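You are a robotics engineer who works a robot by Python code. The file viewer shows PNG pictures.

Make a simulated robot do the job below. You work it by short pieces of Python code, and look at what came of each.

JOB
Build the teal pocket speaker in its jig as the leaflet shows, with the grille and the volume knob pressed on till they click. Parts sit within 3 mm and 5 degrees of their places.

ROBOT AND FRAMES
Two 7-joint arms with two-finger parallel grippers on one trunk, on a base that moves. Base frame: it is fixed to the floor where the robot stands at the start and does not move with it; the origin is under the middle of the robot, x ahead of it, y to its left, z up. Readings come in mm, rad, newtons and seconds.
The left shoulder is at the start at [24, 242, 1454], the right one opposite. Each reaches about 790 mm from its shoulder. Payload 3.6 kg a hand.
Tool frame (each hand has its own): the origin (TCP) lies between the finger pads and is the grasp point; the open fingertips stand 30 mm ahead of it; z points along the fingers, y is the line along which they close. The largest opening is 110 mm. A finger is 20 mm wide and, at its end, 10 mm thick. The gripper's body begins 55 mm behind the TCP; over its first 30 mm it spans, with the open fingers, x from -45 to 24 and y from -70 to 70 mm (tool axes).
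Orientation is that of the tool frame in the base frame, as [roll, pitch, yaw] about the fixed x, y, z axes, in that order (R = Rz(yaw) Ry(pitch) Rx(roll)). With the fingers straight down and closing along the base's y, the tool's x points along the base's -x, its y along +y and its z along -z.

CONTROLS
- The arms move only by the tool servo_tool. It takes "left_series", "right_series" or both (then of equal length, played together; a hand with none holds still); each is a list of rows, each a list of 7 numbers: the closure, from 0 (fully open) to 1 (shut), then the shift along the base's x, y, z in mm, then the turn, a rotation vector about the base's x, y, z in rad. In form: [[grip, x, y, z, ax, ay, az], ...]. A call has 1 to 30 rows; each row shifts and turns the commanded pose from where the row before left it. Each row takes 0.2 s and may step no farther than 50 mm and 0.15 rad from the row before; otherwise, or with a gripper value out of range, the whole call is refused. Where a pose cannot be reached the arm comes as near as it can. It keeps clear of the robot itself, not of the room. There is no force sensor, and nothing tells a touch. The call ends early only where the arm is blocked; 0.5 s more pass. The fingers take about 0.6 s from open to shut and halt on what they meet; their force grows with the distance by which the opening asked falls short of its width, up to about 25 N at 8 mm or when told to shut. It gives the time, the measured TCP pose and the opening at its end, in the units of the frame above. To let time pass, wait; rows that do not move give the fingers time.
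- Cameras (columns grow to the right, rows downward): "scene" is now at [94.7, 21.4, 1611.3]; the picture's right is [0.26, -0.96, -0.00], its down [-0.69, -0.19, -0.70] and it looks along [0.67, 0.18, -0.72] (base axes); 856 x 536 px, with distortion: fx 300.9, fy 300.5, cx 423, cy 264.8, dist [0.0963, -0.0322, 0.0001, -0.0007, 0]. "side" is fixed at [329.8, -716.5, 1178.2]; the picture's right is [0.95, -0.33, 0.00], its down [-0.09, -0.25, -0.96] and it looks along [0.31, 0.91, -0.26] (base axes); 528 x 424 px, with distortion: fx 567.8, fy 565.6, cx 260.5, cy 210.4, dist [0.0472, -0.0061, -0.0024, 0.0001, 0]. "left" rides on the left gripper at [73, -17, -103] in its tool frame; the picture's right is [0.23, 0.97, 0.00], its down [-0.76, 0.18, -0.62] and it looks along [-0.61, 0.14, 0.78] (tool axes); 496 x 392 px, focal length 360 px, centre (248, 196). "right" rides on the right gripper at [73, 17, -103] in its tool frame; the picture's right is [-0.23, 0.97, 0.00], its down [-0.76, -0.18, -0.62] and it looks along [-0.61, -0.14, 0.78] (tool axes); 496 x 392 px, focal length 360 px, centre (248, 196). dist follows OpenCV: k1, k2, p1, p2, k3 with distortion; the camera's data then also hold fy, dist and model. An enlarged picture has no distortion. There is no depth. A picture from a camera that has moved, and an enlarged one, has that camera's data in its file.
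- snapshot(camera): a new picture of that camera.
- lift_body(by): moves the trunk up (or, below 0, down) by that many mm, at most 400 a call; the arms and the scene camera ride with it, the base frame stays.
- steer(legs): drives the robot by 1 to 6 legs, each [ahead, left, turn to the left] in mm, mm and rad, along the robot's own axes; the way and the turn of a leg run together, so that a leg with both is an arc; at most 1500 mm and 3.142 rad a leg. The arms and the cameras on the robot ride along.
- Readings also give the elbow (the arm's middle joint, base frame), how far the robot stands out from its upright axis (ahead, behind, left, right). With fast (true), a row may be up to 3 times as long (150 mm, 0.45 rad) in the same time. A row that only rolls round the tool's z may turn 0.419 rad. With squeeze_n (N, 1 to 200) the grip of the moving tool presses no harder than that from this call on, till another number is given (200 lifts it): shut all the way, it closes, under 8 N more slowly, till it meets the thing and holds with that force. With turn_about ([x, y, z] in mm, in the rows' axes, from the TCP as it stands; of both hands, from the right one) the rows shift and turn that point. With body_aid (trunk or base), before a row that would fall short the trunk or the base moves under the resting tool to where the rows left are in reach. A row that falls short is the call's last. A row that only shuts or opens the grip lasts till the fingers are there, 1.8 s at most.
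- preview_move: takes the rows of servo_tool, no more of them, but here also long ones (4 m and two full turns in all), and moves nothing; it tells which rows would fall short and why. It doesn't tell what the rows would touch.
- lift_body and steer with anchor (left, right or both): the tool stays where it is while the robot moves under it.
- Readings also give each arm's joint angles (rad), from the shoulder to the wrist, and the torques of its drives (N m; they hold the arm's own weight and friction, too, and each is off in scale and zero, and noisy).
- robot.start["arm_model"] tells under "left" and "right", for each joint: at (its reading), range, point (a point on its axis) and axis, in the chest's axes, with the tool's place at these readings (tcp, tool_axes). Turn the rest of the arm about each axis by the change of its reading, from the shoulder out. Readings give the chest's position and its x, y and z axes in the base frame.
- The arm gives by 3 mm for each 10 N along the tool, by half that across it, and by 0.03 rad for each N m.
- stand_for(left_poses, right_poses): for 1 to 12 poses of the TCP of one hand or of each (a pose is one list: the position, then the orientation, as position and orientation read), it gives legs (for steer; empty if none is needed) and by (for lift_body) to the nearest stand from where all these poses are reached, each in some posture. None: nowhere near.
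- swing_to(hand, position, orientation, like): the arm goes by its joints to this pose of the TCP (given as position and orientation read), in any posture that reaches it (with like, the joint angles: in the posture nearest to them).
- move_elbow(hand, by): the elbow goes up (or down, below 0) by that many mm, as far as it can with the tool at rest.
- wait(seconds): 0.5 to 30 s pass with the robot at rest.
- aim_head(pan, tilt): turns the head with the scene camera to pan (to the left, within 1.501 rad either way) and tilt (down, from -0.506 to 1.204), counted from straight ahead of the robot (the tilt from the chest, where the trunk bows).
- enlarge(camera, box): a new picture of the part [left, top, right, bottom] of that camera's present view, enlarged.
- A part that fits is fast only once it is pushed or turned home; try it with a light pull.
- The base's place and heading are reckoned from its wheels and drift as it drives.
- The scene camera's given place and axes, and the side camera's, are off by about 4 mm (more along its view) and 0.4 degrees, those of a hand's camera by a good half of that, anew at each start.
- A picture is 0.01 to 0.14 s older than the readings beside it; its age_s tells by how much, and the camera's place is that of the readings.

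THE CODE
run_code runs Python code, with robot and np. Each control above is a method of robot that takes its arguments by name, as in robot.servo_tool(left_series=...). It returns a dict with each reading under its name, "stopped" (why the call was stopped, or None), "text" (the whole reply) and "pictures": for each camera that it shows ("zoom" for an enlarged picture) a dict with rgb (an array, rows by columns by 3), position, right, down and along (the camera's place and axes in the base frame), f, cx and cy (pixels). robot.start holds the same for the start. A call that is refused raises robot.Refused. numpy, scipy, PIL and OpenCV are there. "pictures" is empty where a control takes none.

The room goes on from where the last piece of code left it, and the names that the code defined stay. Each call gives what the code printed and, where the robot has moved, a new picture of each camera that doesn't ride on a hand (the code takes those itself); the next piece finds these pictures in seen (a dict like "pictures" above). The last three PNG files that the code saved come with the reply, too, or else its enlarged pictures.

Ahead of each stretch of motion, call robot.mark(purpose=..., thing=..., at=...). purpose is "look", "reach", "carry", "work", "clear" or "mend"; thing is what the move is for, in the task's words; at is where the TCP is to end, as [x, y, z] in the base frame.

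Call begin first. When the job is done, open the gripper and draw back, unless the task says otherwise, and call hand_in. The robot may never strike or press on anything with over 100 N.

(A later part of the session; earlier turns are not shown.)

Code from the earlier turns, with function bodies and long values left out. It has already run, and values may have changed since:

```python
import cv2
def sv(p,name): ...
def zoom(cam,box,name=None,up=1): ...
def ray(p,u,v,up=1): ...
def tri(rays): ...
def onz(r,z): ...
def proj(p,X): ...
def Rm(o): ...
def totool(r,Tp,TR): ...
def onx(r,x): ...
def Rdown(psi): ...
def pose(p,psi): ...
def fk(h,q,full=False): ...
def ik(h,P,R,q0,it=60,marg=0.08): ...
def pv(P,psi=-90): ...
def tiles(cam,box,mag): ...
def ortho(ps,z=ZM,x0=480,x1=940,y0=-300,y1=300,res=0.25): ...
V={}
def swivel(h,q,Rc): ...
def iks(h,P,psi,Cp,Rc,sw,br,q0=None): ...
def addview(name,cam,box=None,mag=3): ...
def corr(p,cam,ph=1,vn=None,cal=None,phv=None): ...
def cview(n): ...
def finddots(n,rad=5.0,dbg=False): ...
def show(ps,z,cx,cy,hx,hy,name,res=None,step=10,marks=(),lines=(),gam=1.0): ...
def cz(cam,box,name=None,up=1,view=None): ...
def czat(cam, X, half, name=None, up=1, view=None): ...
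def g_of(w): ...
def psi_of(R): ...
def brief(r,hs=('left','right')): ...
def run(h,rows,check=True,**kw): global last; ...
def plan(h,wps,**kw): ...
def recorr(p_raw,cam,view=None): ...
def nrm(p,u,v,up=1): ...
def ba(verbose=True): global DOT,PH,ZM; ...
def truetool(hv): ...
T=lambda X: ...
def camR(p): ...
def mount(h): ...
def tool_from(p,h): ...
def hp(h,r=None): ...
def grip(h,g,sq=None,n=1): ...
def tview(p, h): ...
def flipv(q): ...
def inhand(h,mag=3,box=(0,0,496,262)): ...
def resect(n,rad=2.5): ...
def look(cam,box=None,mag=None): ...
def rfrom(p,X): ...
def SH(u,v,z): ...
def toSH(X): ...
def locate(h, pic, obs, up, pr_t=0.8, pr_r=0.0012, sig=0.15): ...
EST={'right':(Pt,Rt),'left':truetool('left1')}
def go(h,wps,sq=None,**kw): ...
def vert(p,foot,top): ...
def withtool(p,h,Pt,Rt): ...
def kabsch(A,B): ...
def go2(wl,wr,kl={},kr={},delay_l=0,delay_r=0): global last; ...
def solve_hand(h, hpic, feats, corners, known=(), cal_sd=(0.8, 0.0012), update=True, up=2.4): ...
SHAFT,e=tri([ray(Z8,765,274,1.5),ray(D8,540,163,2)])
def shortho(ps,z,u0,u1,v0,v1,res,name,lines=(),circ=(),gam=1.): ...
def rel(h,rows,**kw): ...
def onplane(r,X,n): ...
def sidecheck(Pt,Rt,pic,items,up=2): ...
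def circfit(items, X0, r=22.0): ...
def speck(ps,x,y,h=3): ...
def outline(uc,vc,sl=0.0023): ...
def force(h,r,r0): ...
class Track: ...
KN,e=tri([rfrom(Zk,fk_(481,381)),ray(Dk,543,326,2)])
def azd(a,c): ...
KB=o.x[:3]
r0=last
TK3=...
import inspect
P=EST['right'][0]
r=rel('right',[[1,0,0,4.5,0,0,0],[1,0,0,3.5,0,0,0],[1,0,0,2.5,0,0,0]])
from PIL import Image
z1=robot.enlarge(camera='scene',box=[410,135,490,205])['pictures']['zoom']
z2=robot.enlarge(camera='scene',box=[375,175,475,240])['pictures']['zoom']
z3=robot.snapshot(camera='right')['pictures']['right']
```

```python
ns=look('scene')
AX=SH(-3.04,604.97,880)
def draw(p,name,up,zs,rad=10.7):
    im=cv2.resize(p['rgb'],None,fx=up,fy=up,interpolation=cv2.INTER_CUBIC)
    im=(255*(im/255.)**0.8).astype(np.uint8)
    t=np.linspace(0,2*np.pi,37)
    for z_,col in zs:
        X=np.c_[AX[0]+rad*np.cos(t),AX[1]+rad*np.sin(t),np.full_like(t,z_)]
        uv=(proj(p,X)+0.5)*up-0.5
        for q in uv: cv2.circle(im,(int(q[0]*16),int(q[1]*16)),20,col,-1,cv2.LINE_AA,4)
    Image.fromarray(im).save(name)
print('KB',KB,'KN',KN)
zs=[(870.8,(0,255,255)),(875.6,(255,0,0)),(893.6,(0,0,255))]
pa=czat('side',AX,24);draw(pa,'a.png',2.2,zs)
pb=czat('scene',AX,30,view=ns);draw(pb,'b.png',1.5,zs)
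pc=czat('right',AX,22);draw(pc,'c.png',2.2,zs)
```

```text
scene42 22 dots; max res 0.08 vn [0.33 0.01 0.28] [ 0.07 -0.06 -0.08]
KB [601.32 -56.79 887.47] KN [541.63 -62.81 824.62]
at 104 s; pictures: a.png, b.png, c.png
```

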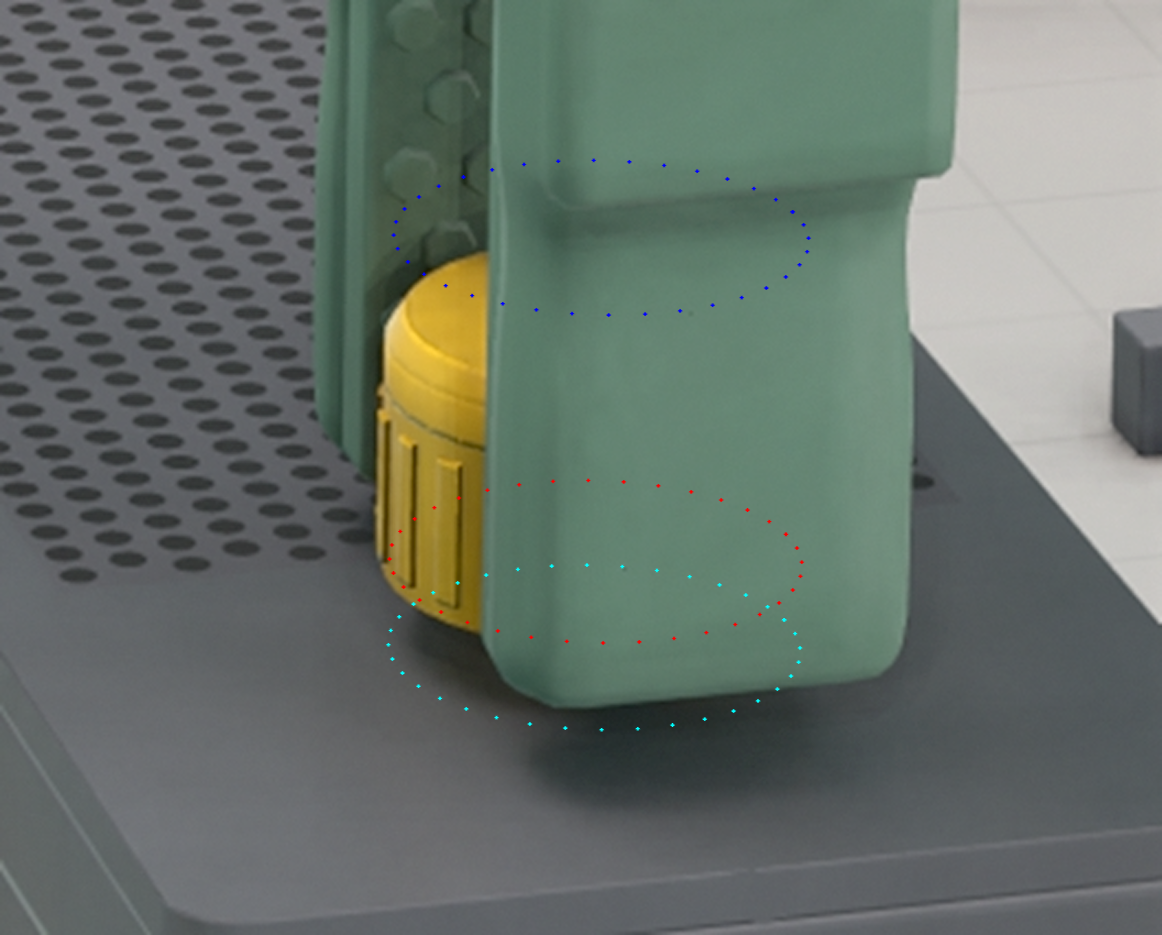

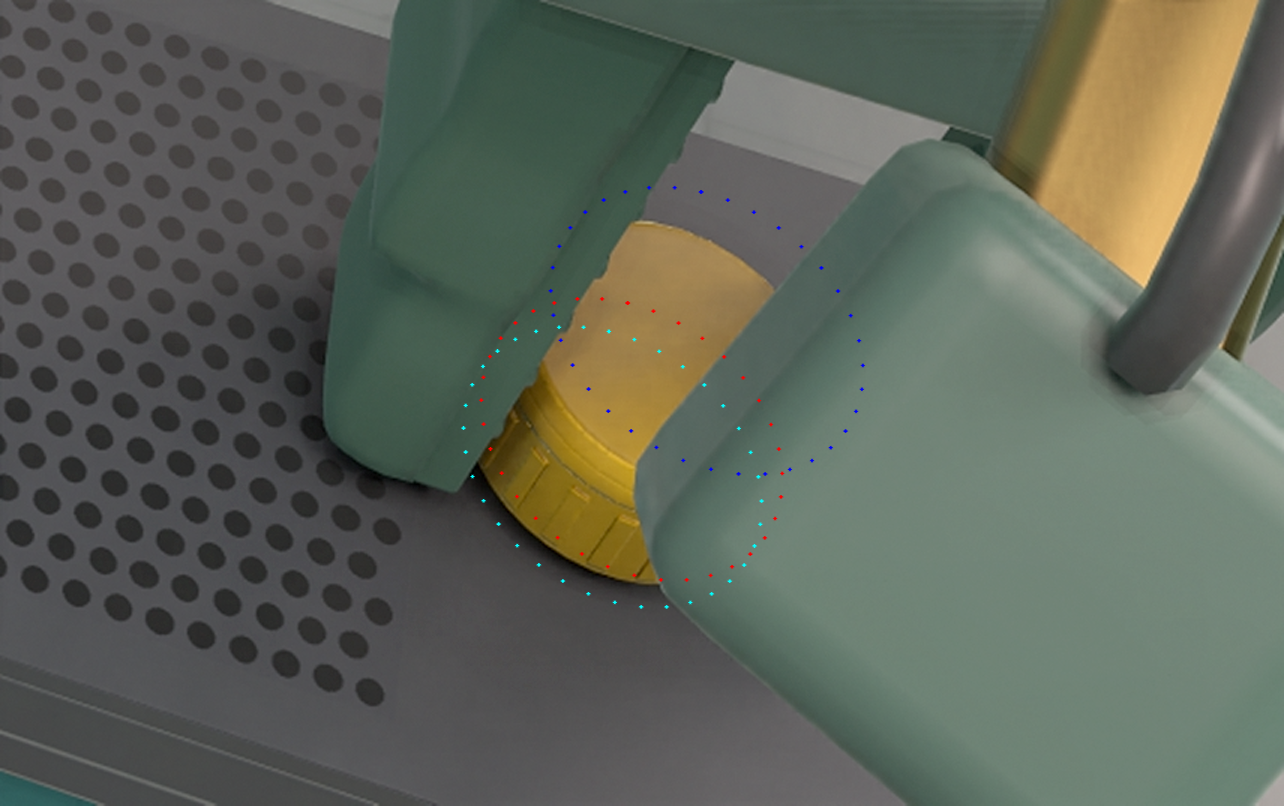

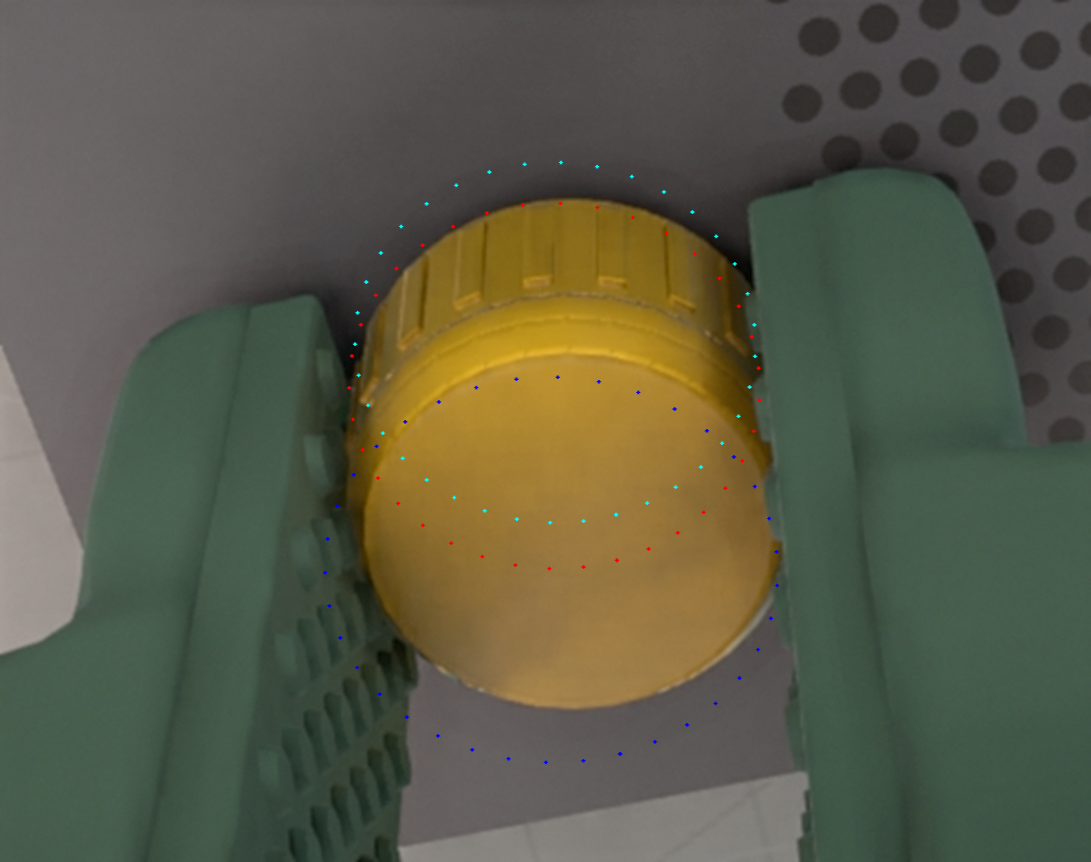

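```python
P=EST['right'][0]
d=SH(-0.4,0.5,0)-SH(0,0,0)
robot.mark(purpose='mend',thing='volume knob',at=[float(P[0]+d[0]),float(P[1]+d[1]),905.5])
r=rel('right',[[1,0,0,4.5,0,0,0],[1,d[0]/2,d[1]/2,4,0,0,0],[1,d[0]/2,d[1]/2,0,0,0,0],[1,0,0,-3.5,0,0,0],[1,0,0,-4,0,0,0],[1,0,0,-3.5,0,0,0]])
print(force('right',r,r0))
TK3('a.png')
```

```text
t 105.0 stopped None []
right [603.93 -55.07 905.35] psi -5.12 tilt [-0.09  0.09] w 20.6 q [ 1.92  0.54 -1.7   2.16 -2.06  1.75 -1.99] tq [13.49  0.54  7.1  -0.13  0.11  0.13  0.12] elb [584.5, -343.2, 1130.2]
 aim [603.87 -55.34 905.5 ] SH [ -2.5 606.4 905.5] | cam-aim [ 0.05  0.27 -0.15] read-aim [-1.47 -0.66 -0.6 ] rot [ 0.09  0.09 -0.12]
[-0.2   0.29 -0.09]
dz, sideways, match: {'knob': (np.float64(-3.9), np.float64(0.13), 0.95), 'finger': (np.float64(-3.96), np.float64(-0.06), 0.98), 'grille corner': (np.float64(-0.06), np.float64(0.12), 0.98), 'shell corner': (np.float64(-0.13), np.float64(0.19), 0.99)}
at 105 s; pictures: scene, side, a.png
```

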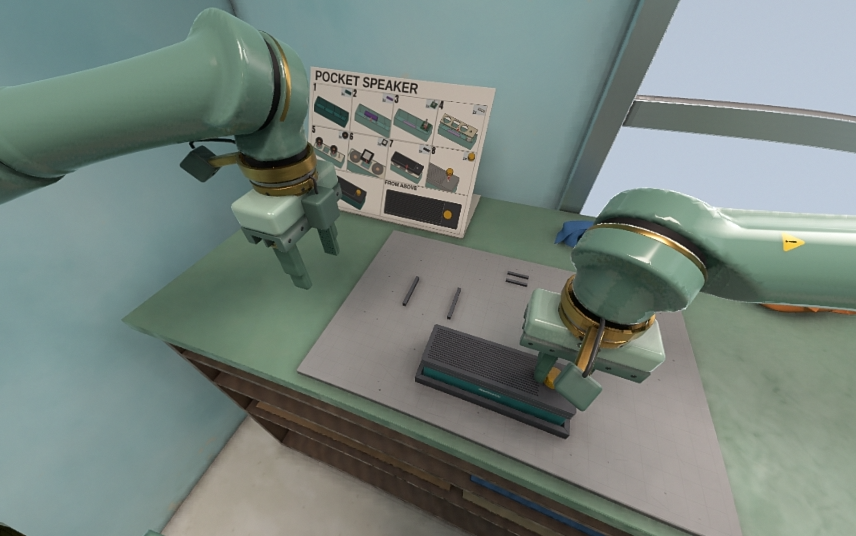

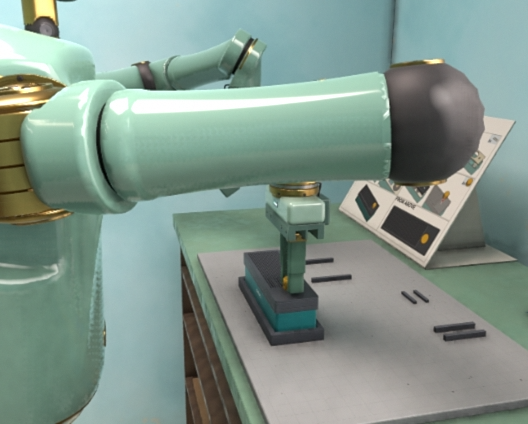

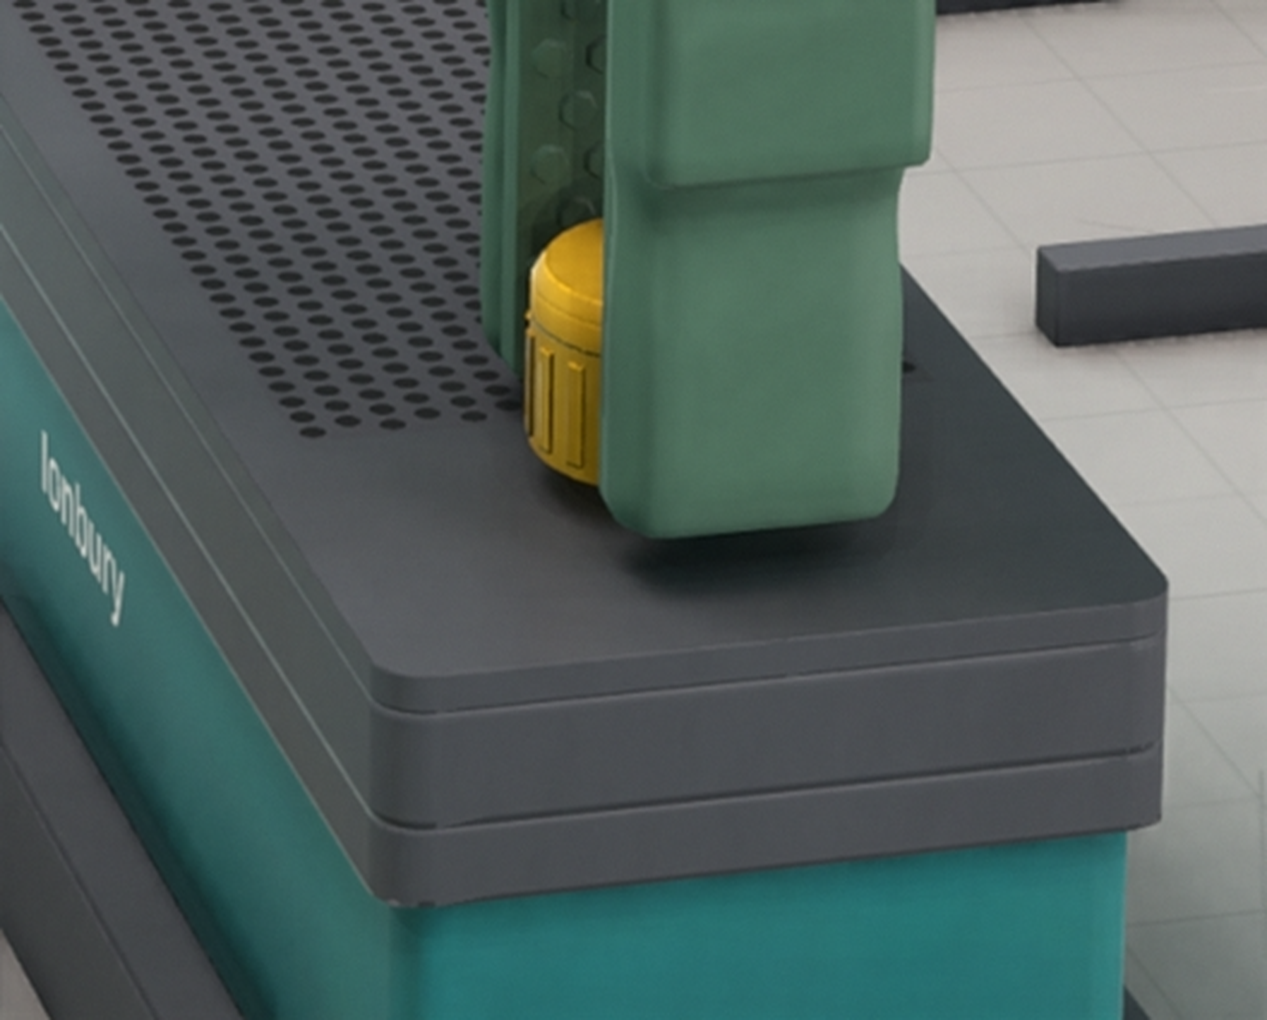

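```python
P=EST['right'][0];r1=r
robot.mark(purpose='work',thing='volume knob',at=[float(P[0]),float(P[1]),903.5])
r=rel('right',[[1,0,0,-4,0,0,0],[1,0,0,-4,0,0,0],[1,0,0,-3,0,0,0],[1,0,0,-2,0,0,0]])
print(force('right',r,r1))
TK3('a.png')
```

```text
t 106.1 stopped None []
right [603.34 -54.54 901.23] psi -5.13 tilt [0.2  0.28] w 20.7 q [ 1.92  0.54 -1.71  2.16 -2.08  1.74 -1.98] tq [ 6.38 -1.43 -0.12 -0.24  0.23 -0.1   0.04] elb [585.7, -343.9, 1128.0]
 aim [603.87 -55.34 892.5 ] SH [ -2.5 606.4 892.5] | cam-aim [-0.53  0.8   8.73] read-aim [-0.47  0.04 10.9 ] rot [ 0.28 -0.2  -0.13]
[ 0.5  -2.24 25.44]
dz, sideways, match: {'knob': (np.float64(-5.54), np.float64(0.06), 0.96), 'finger': (np.float64(-7.05), np.float64(0.0), 0.97), 'grille corner': (np.float64(-0.25), np.float64(0.12), 0.98), 'shell corner': (np.float64(-0.32), np.float64(0.13), 0.99)}
at 106 s; pictures: scene, side, a.png
```

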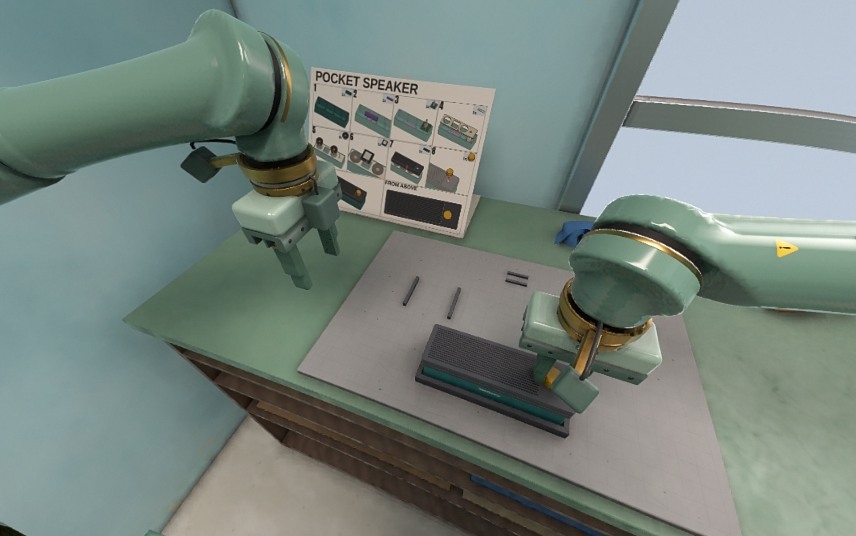

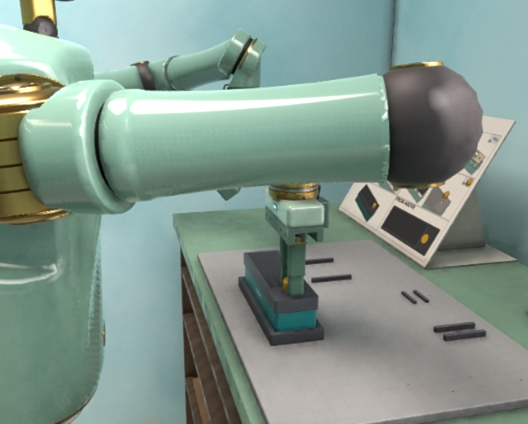

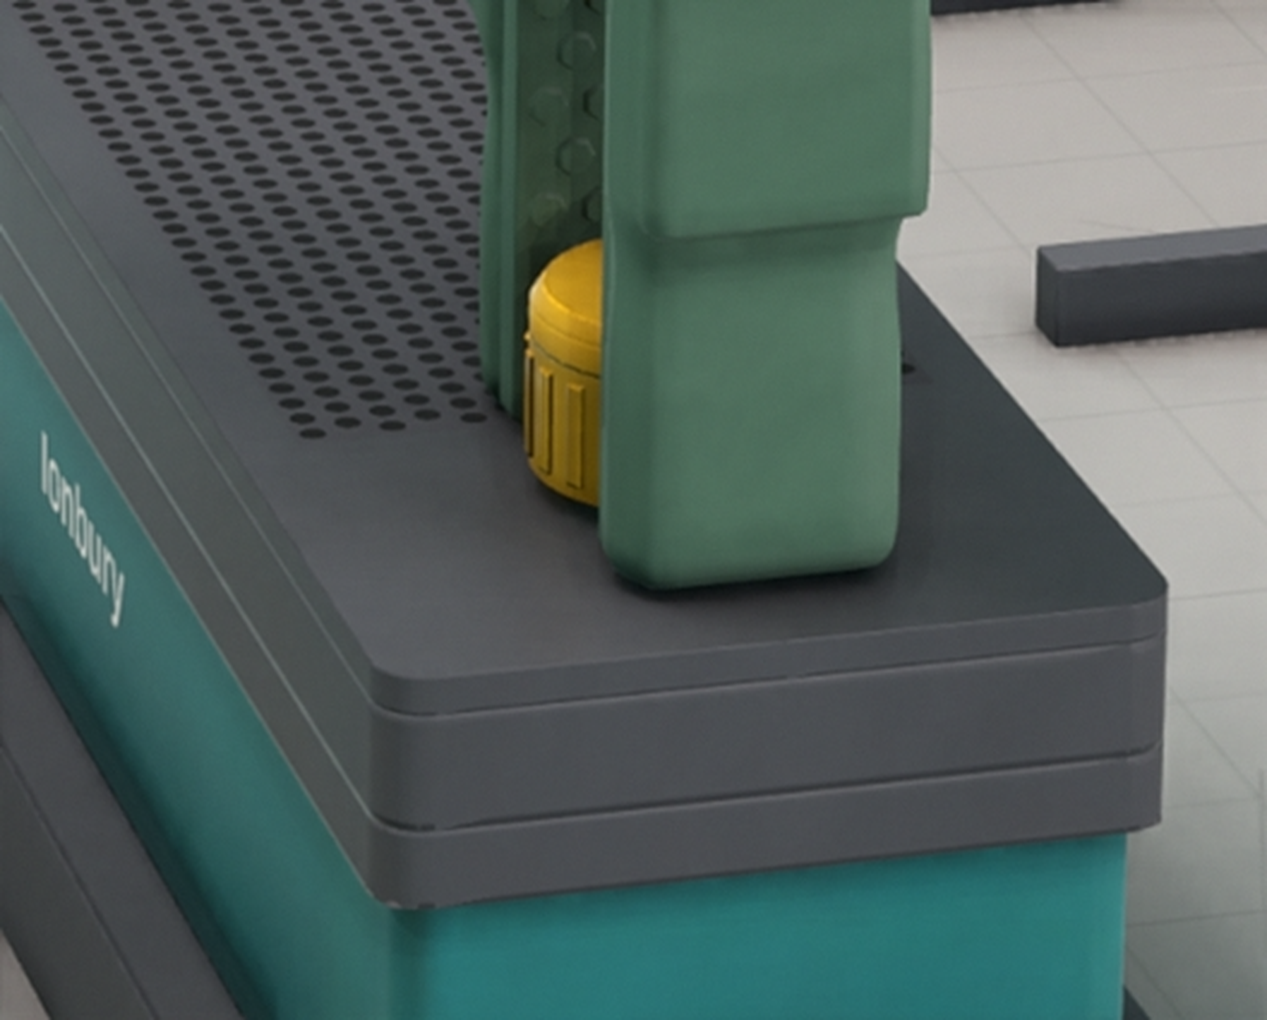

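```python
P=EST['right'][0]
robot.mark(purpose='work',thing='volume knob',at=[float(P[0]),float(P[1]),905.0])
r=rel('right',[[1,0,0,6,0,0,0],[1,0,0,4,0,0,0],[1,0,0,2.5,0,0,0]])
print(force('right',r,r1))
TK3('a.png')
```

```text
t 106.9 stopped None []
right [603.63 -56.09 903.37] psi -5.02 tilt [-0.17  0.06] w 20.6 q [ 1.92  0.54 -1.71  2.16 -2.06  1.75 -1.99] tq [14.11  0.65  7.27  0.19  0.11  0.23  0.15] elb [583.4, -343.5, 1127.3]
 aim [603.87 -55.34 905.  ] SH [ -2.5 606.4 905. ] | cam-aim [-0.24 -0.74 -1.63] read-aim [-0.17 -0.46 -2.3 ] rot [ 0.06  0.17 -0.02]
[ 0.11  0.65 -1.49]
dz, sideways, match: {'knob': (np.float64(-4.09), np.float64(0.44), 0.96), 'finger': (np.float64(-6.62), np.float64(0.06), 0.96), 'grille corner': (np.float64(-0.0), np.float64(0.06), 0.98), 'shell corner': (np.float64(-0.13), np.float64(0.13), 0.99)}
at 107 s; pictures: scene, side, a.png
```

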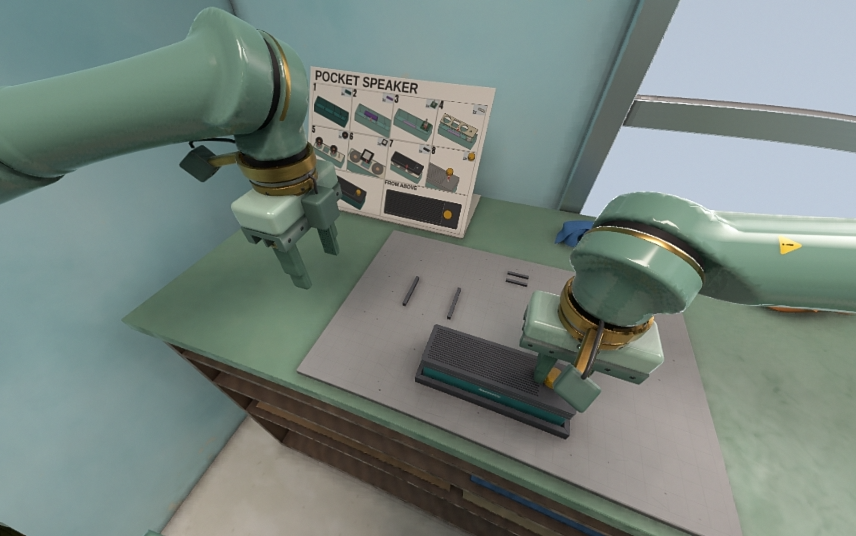

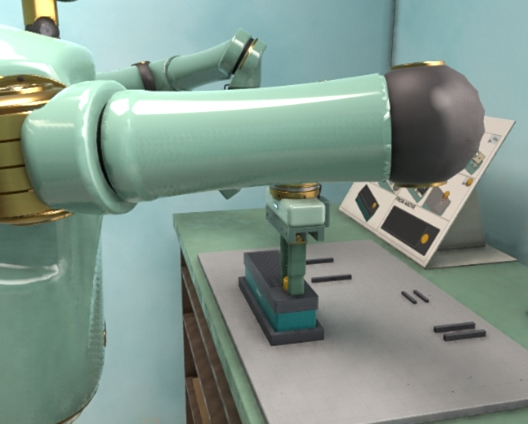

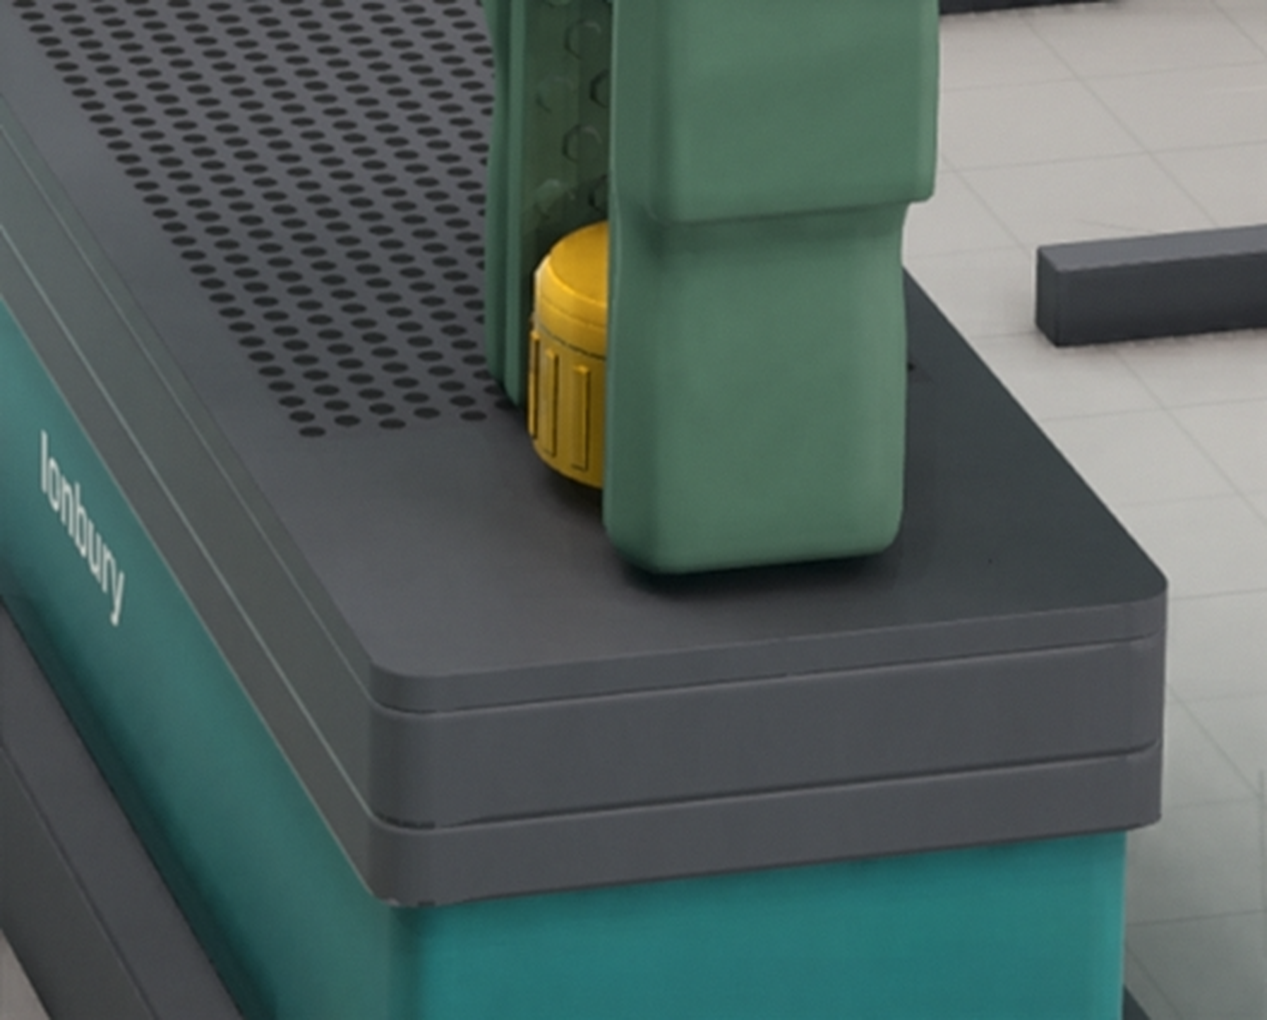

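```python
r=rel('right',[[1,0,0,3,0,0,0]])
print(force('right',r,r1))
TK3('a.png')
```

```text
t 107.6 stopped None []
right [604.27 -56.59 907.86] psi -5.08 tilt [-0.08  0.11] w 20.6 q [ 1.93  0.54 -1.7   2.16 -2.06  1.75 -1.99] tq [13.7  -0.52  7.36 -0.82  0.22  0.19  0.04] elb [587.7, -343.8, 1128.2]
 aim [603.87 -55.34 908.  ] SH [ -2.5 606.4 908. ] | cam-aim [ 0.39 -1.24 -0.14] read-aim [-1.47 -0.36 -0.6 ] rot [ 0.11  0.08 -0.08]
[ 0.56 -0.49 -0.87]
dz, sideways, match: {'knob': (np.float64(-0.19), np.float64(0.06), 0.95), 'finger': (np.float64(-2.84), np.float64(-0.12), 0.98), 'grille corner': (np.float64(-0.0), np.float64(0.06), 0.98), 'shell corner': (np.float64(-0.13), np.float64(0.13), 1.0)}
at 108 s; pictures: scene, side, a.png
```

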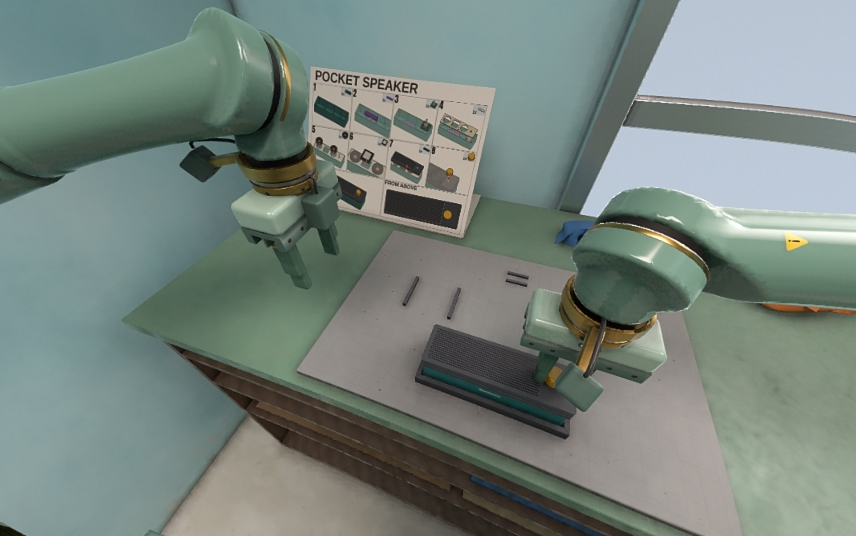

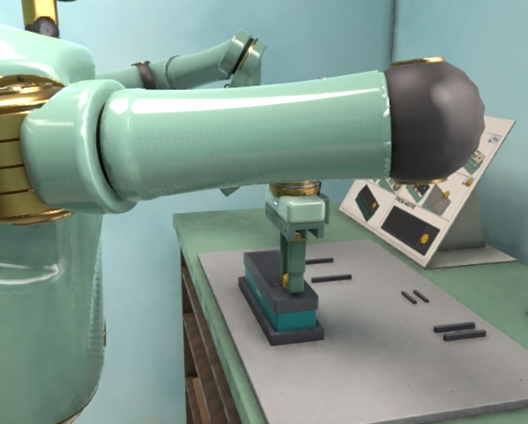

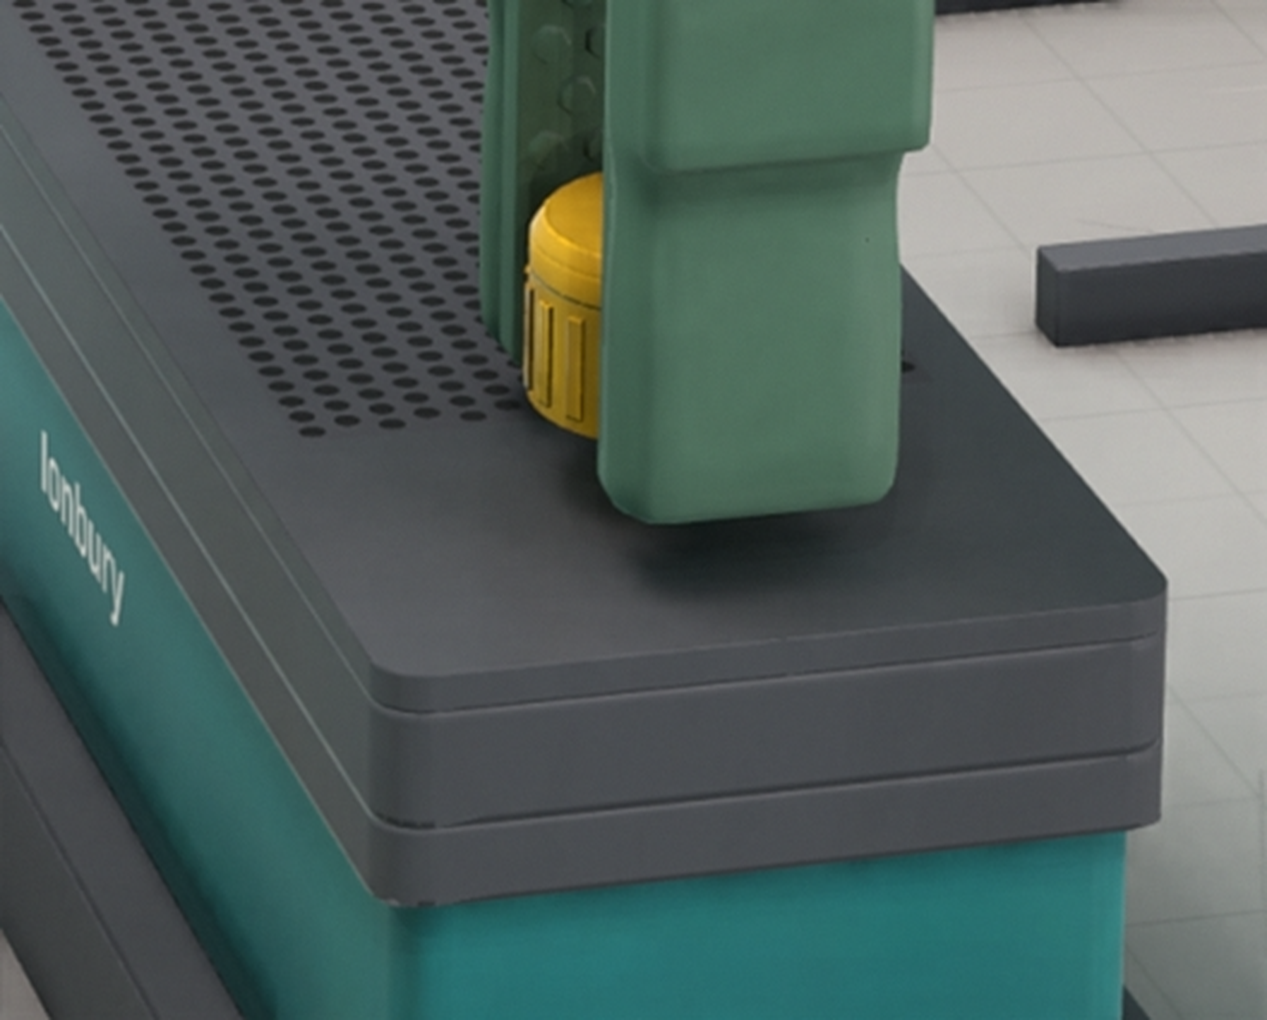

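```python
print(list(V.keys()))
print(V[list(V.keys())[-1]].keys())
print('SHAFT',SHAFT)
pb=czat('scene',SH(-3.04,604.97,875),22,'b.png',1.5,view=ns)
pc=czat('right',SH(-3.04,604.97,875),18,'c.png',2.2)
pl=robot.snapshot(camera='left')['pictures']['left'];print(pl['position'],proj(corr(pl,'left'),AX))
Image.fromarray(pl['rgb']).save('a.png')
```

```text
['scene0', 'side0', 'right0', 'left0', 'scene1', 'scene2', 'right1', 'left1', 'right2', 'scene3', 'right3', 'scene11', 'right12', 'scene13', 'scene14', 'right15', 'scene16', 'scene17', 'scene18', 'left19', 'scene20', 'scene21', 'scene22', 'scene23', 'left24', 'scene25', 'scene26', 'left27', 'scene28', 'scene29', 'left30', 'scene31', 'scene32', 'right33', 'scene34', 'scene35', 'scene36', 'scene37', 'scene38', 'right39', 'scene40', 'scene41', 'scene42']
dict_keys(['cam', 't', 'ph', 'dots'])
SHAFT [602.42 -55.81 882.71]
[ 627.7  344.4 1087.8] [[174.33 353.53]]
at 108 s; pictures: b.png, c.png, a.png
```

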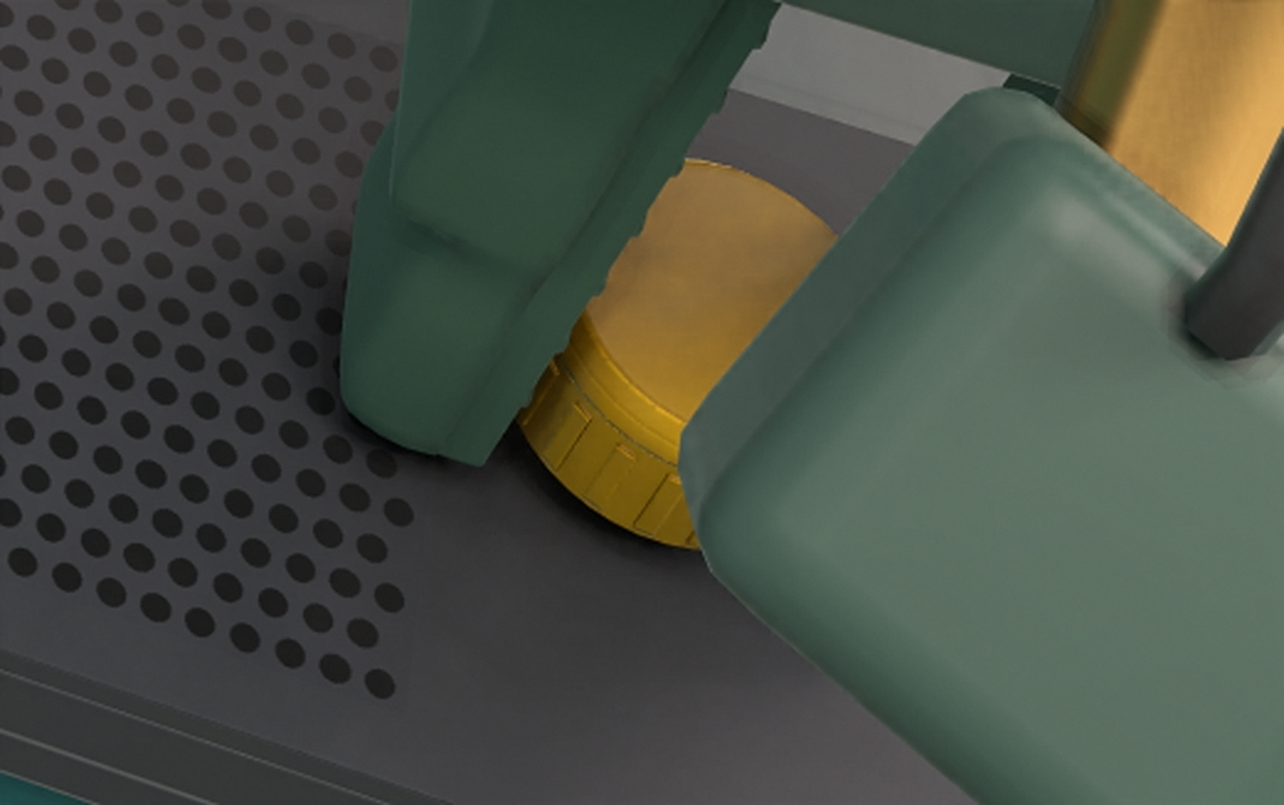

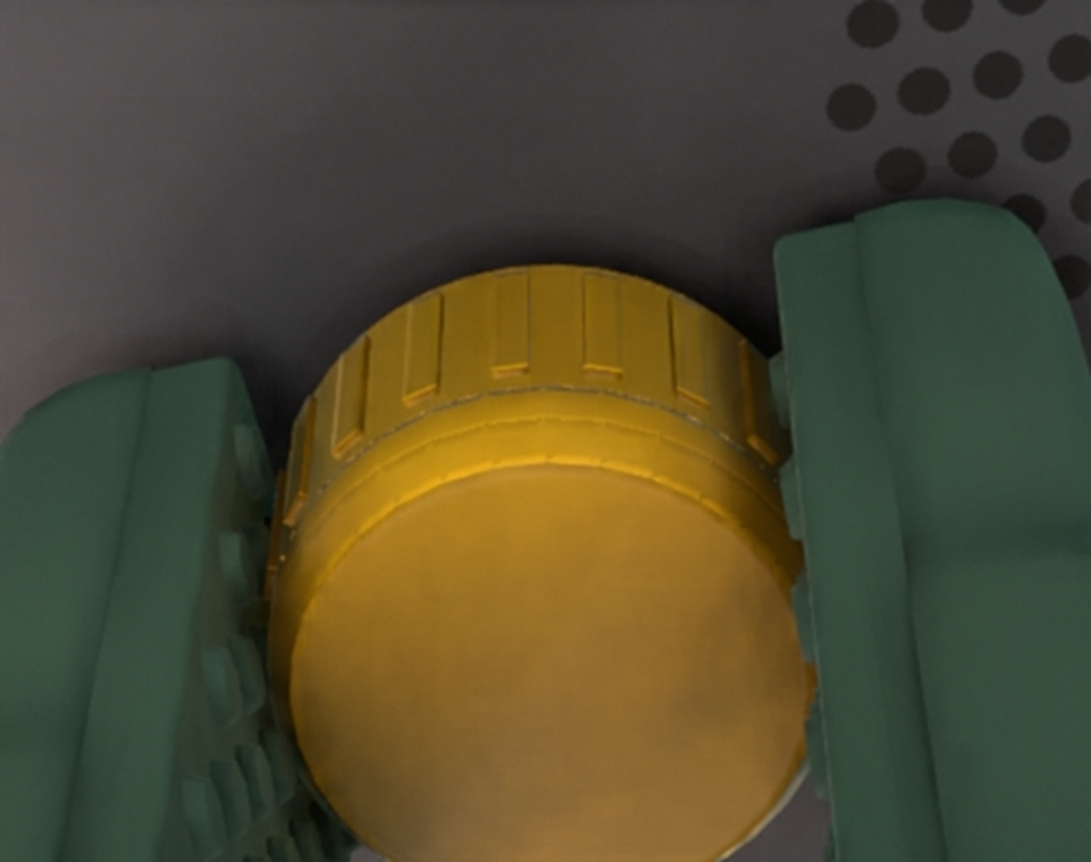

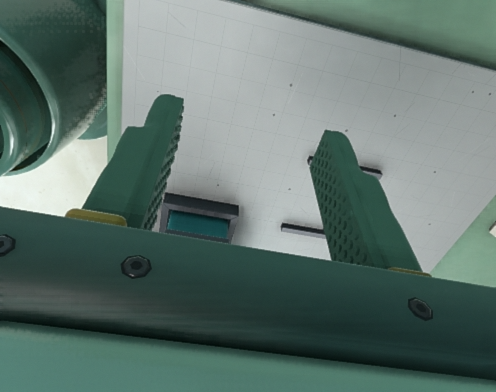

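```python
P=EST['right'][0]
robot.mark(purpose='work',thing='volume knob',at=[float(P[0]),float(P[1]),913.0])
r=rel('right',[[1,0,0,2.5,0,0,0],[1,0,0,2.5,0,0,0]])
print(force('right',r,r1))
TK3('a.png')
pb=czat('scene',SH(-3.04,604.97,875),22,'b.png',1.5,view=ns)
pc=czat('right',SH(-3.04,604.97,875),18,'c.png',2.2)
```

```text
t 108.2 stopped None []
right [603.18 -55.   911.35] psi -5.13 tilt [-0.06  0.19] w 20.6 q [ 1.94  0.54 -1.7   2.16 -2.05  1.76 -1.99] tq [14.17  0.41  7.6  -0.63  0.24  0.39  0.07] elb [582.3, -342.8, 1132.2]
 aim [603.87 -55.34 913.  ] SH [ -2.5 606.4 913. ] | cam-aim [-0.69  0.34 -1.65] read-aim [-1.37 -0.76 -1.8 ] rot [ 0.19  0.06 -0.13]
[ 0.55  1.18 -2.7 ]
dz, sideways, match: {'knob': (np.float64(3.96), np.float64(0.31), 0.94), 'finger': (np.float64(1.3), np.float64(0.25), 0.99), 'grille corner': (np.float64(5.37), np.float64(-0.49), 0.97), 'shell corner': (np.float64(5.21), np.float64(-0.06), 0.99)}
at 108 s; pictures: scene, side, a.png, b.png, c.png
```

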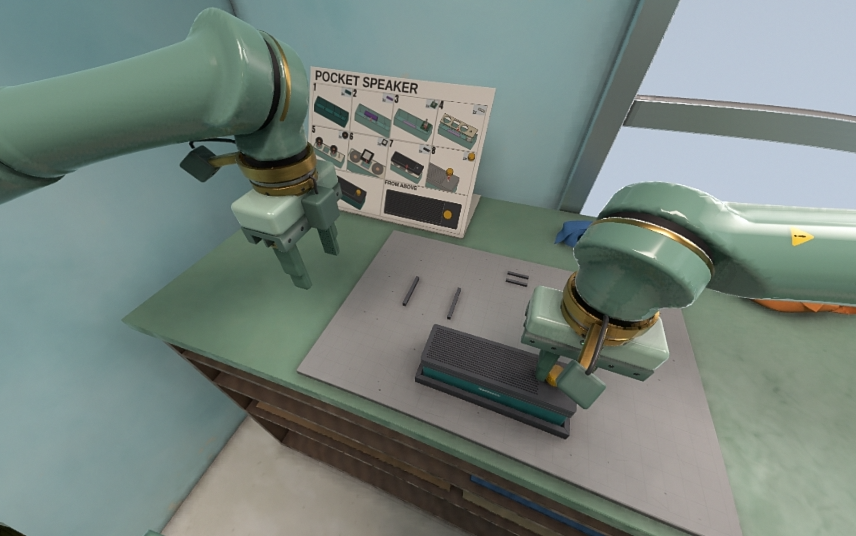

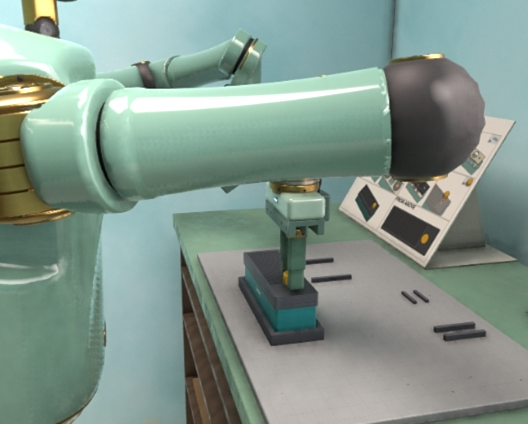

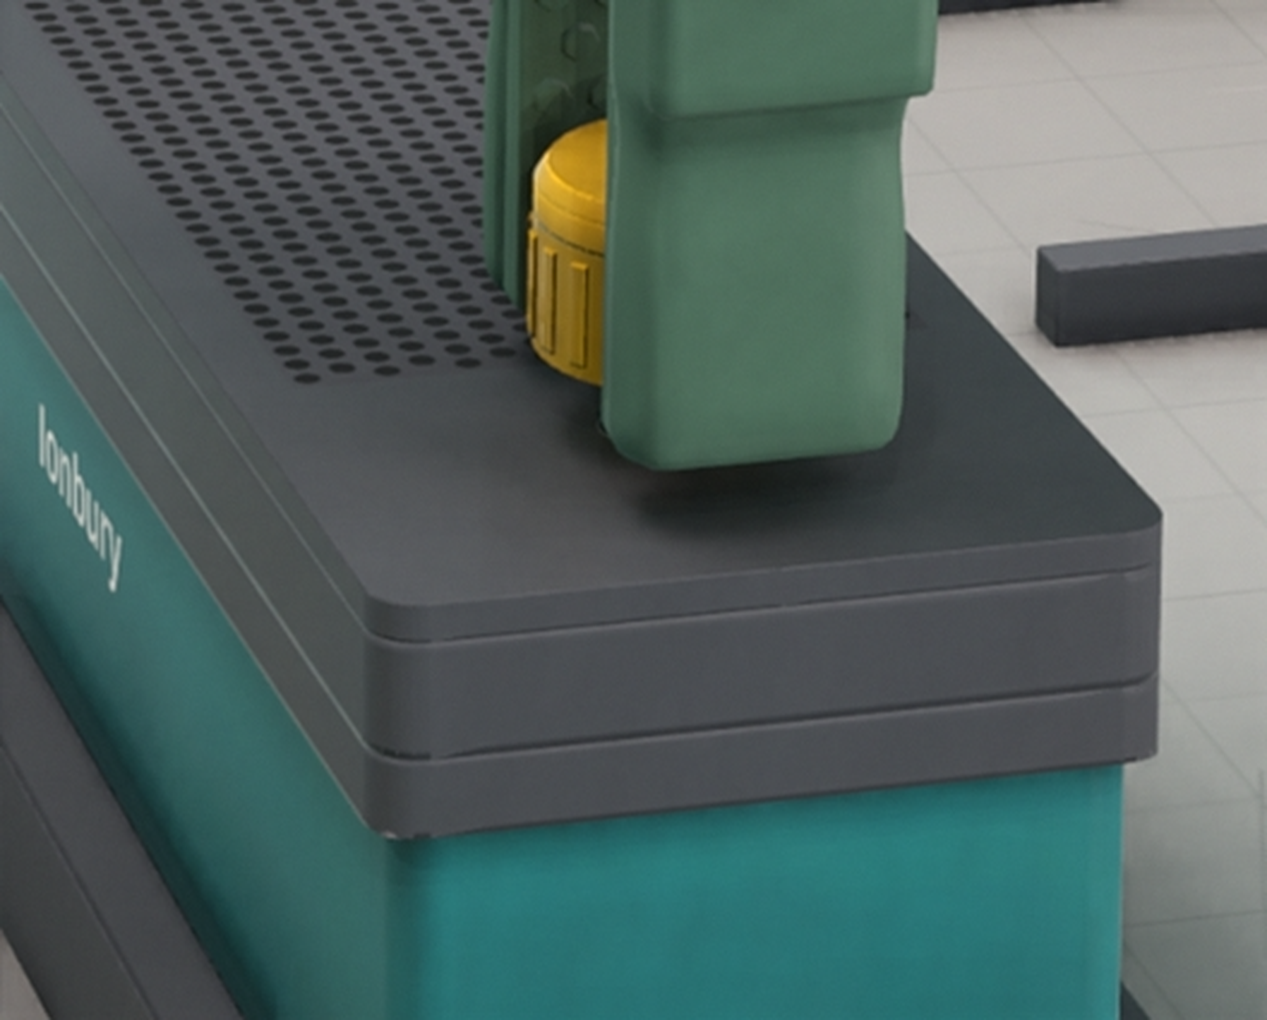

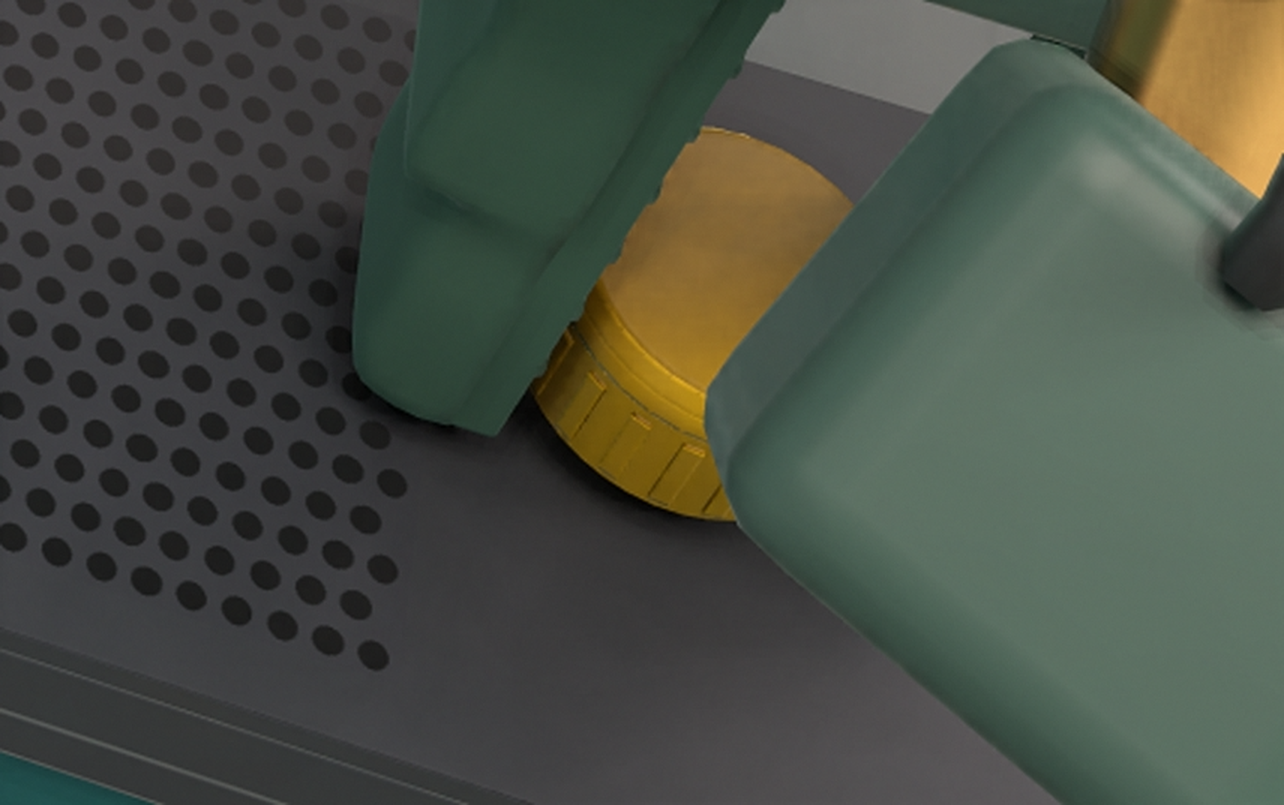

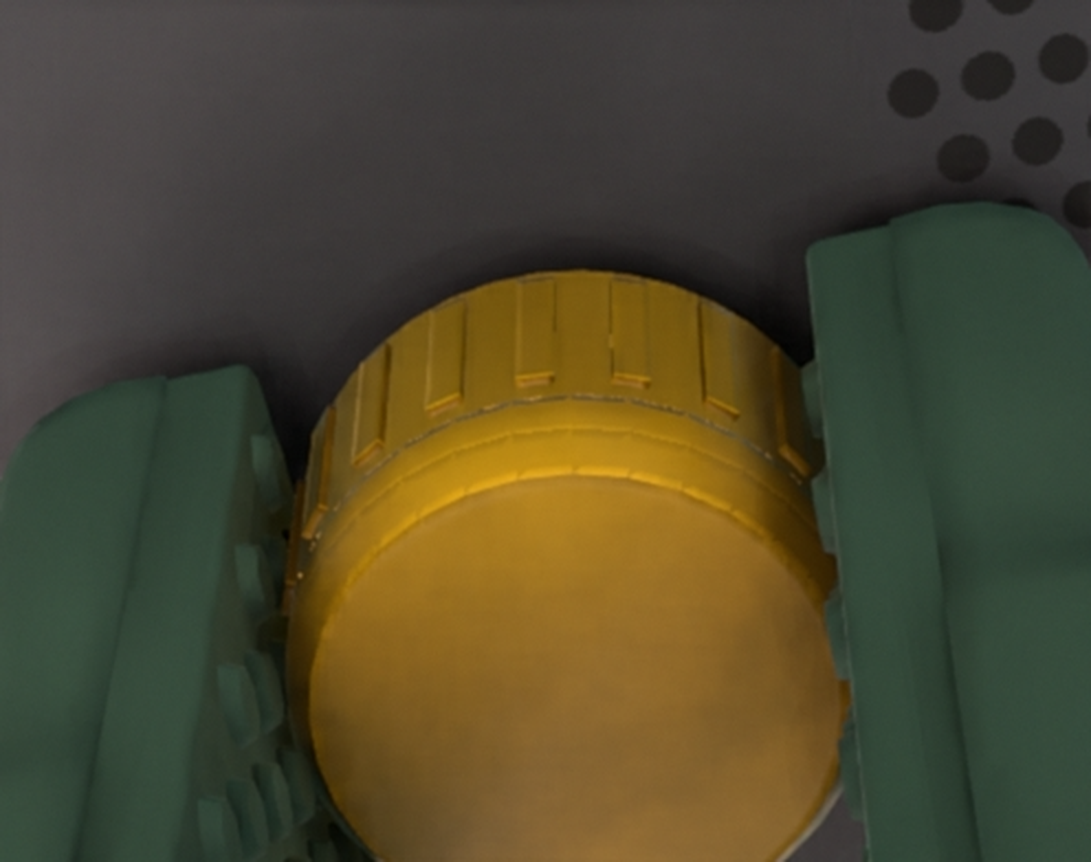

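```python
P=EST['right'][0]
robot.mark(purpose='carry',thing='volume knob',at=[float(P[0]),float(P[1]),901.5])
r=rel('right',[[1,0,0,-3,0,0,0],[1,0,0,-3.5,0,0,0],[1,0,0,-3.5,0,0,0],[1,0,0,-2.5,0,0,0]])
print(force('right',r,r1))
TK3('a.png')
```

```text
t 109.4 stopped None []
right [603.48 -55.67 901.14] psi -5.20 tilt [-0.1   0.09] w 20.6 q [ 1.92  0.54 -1.71  2.16 -2.07  1.74 -1.98] tq [11.67 -0.57  5.24 -0.94 -0.23 -0.12  0.09] elb [583.7, -341.8, 1128.2]
 aim [603.87 -55.34 900.5 ] SH [ -2.5 606.4 900.5] | cam-aim [-0.39 -0.33  0.64] read-aim [-1.97 -0.66  2.  ] rot [ 0.09  0.1  -0.2 ]
[-1.61 -1.39  7.7 ]
dz, sideways, match: {'knob': (np.float64(-5.54), np.float64(0.06), 0.95), 'finger': (np.float64(-7.3), np.float64(-0.06), 0.96), 'grille corner': (np.float64(-0.12), np.float64(-0.19), 0.98), 'shell corner': (np.float64(-0.25), np.float64(-0.13), 0.99)}
at 109 s; pictures: scene, side, a.png
```

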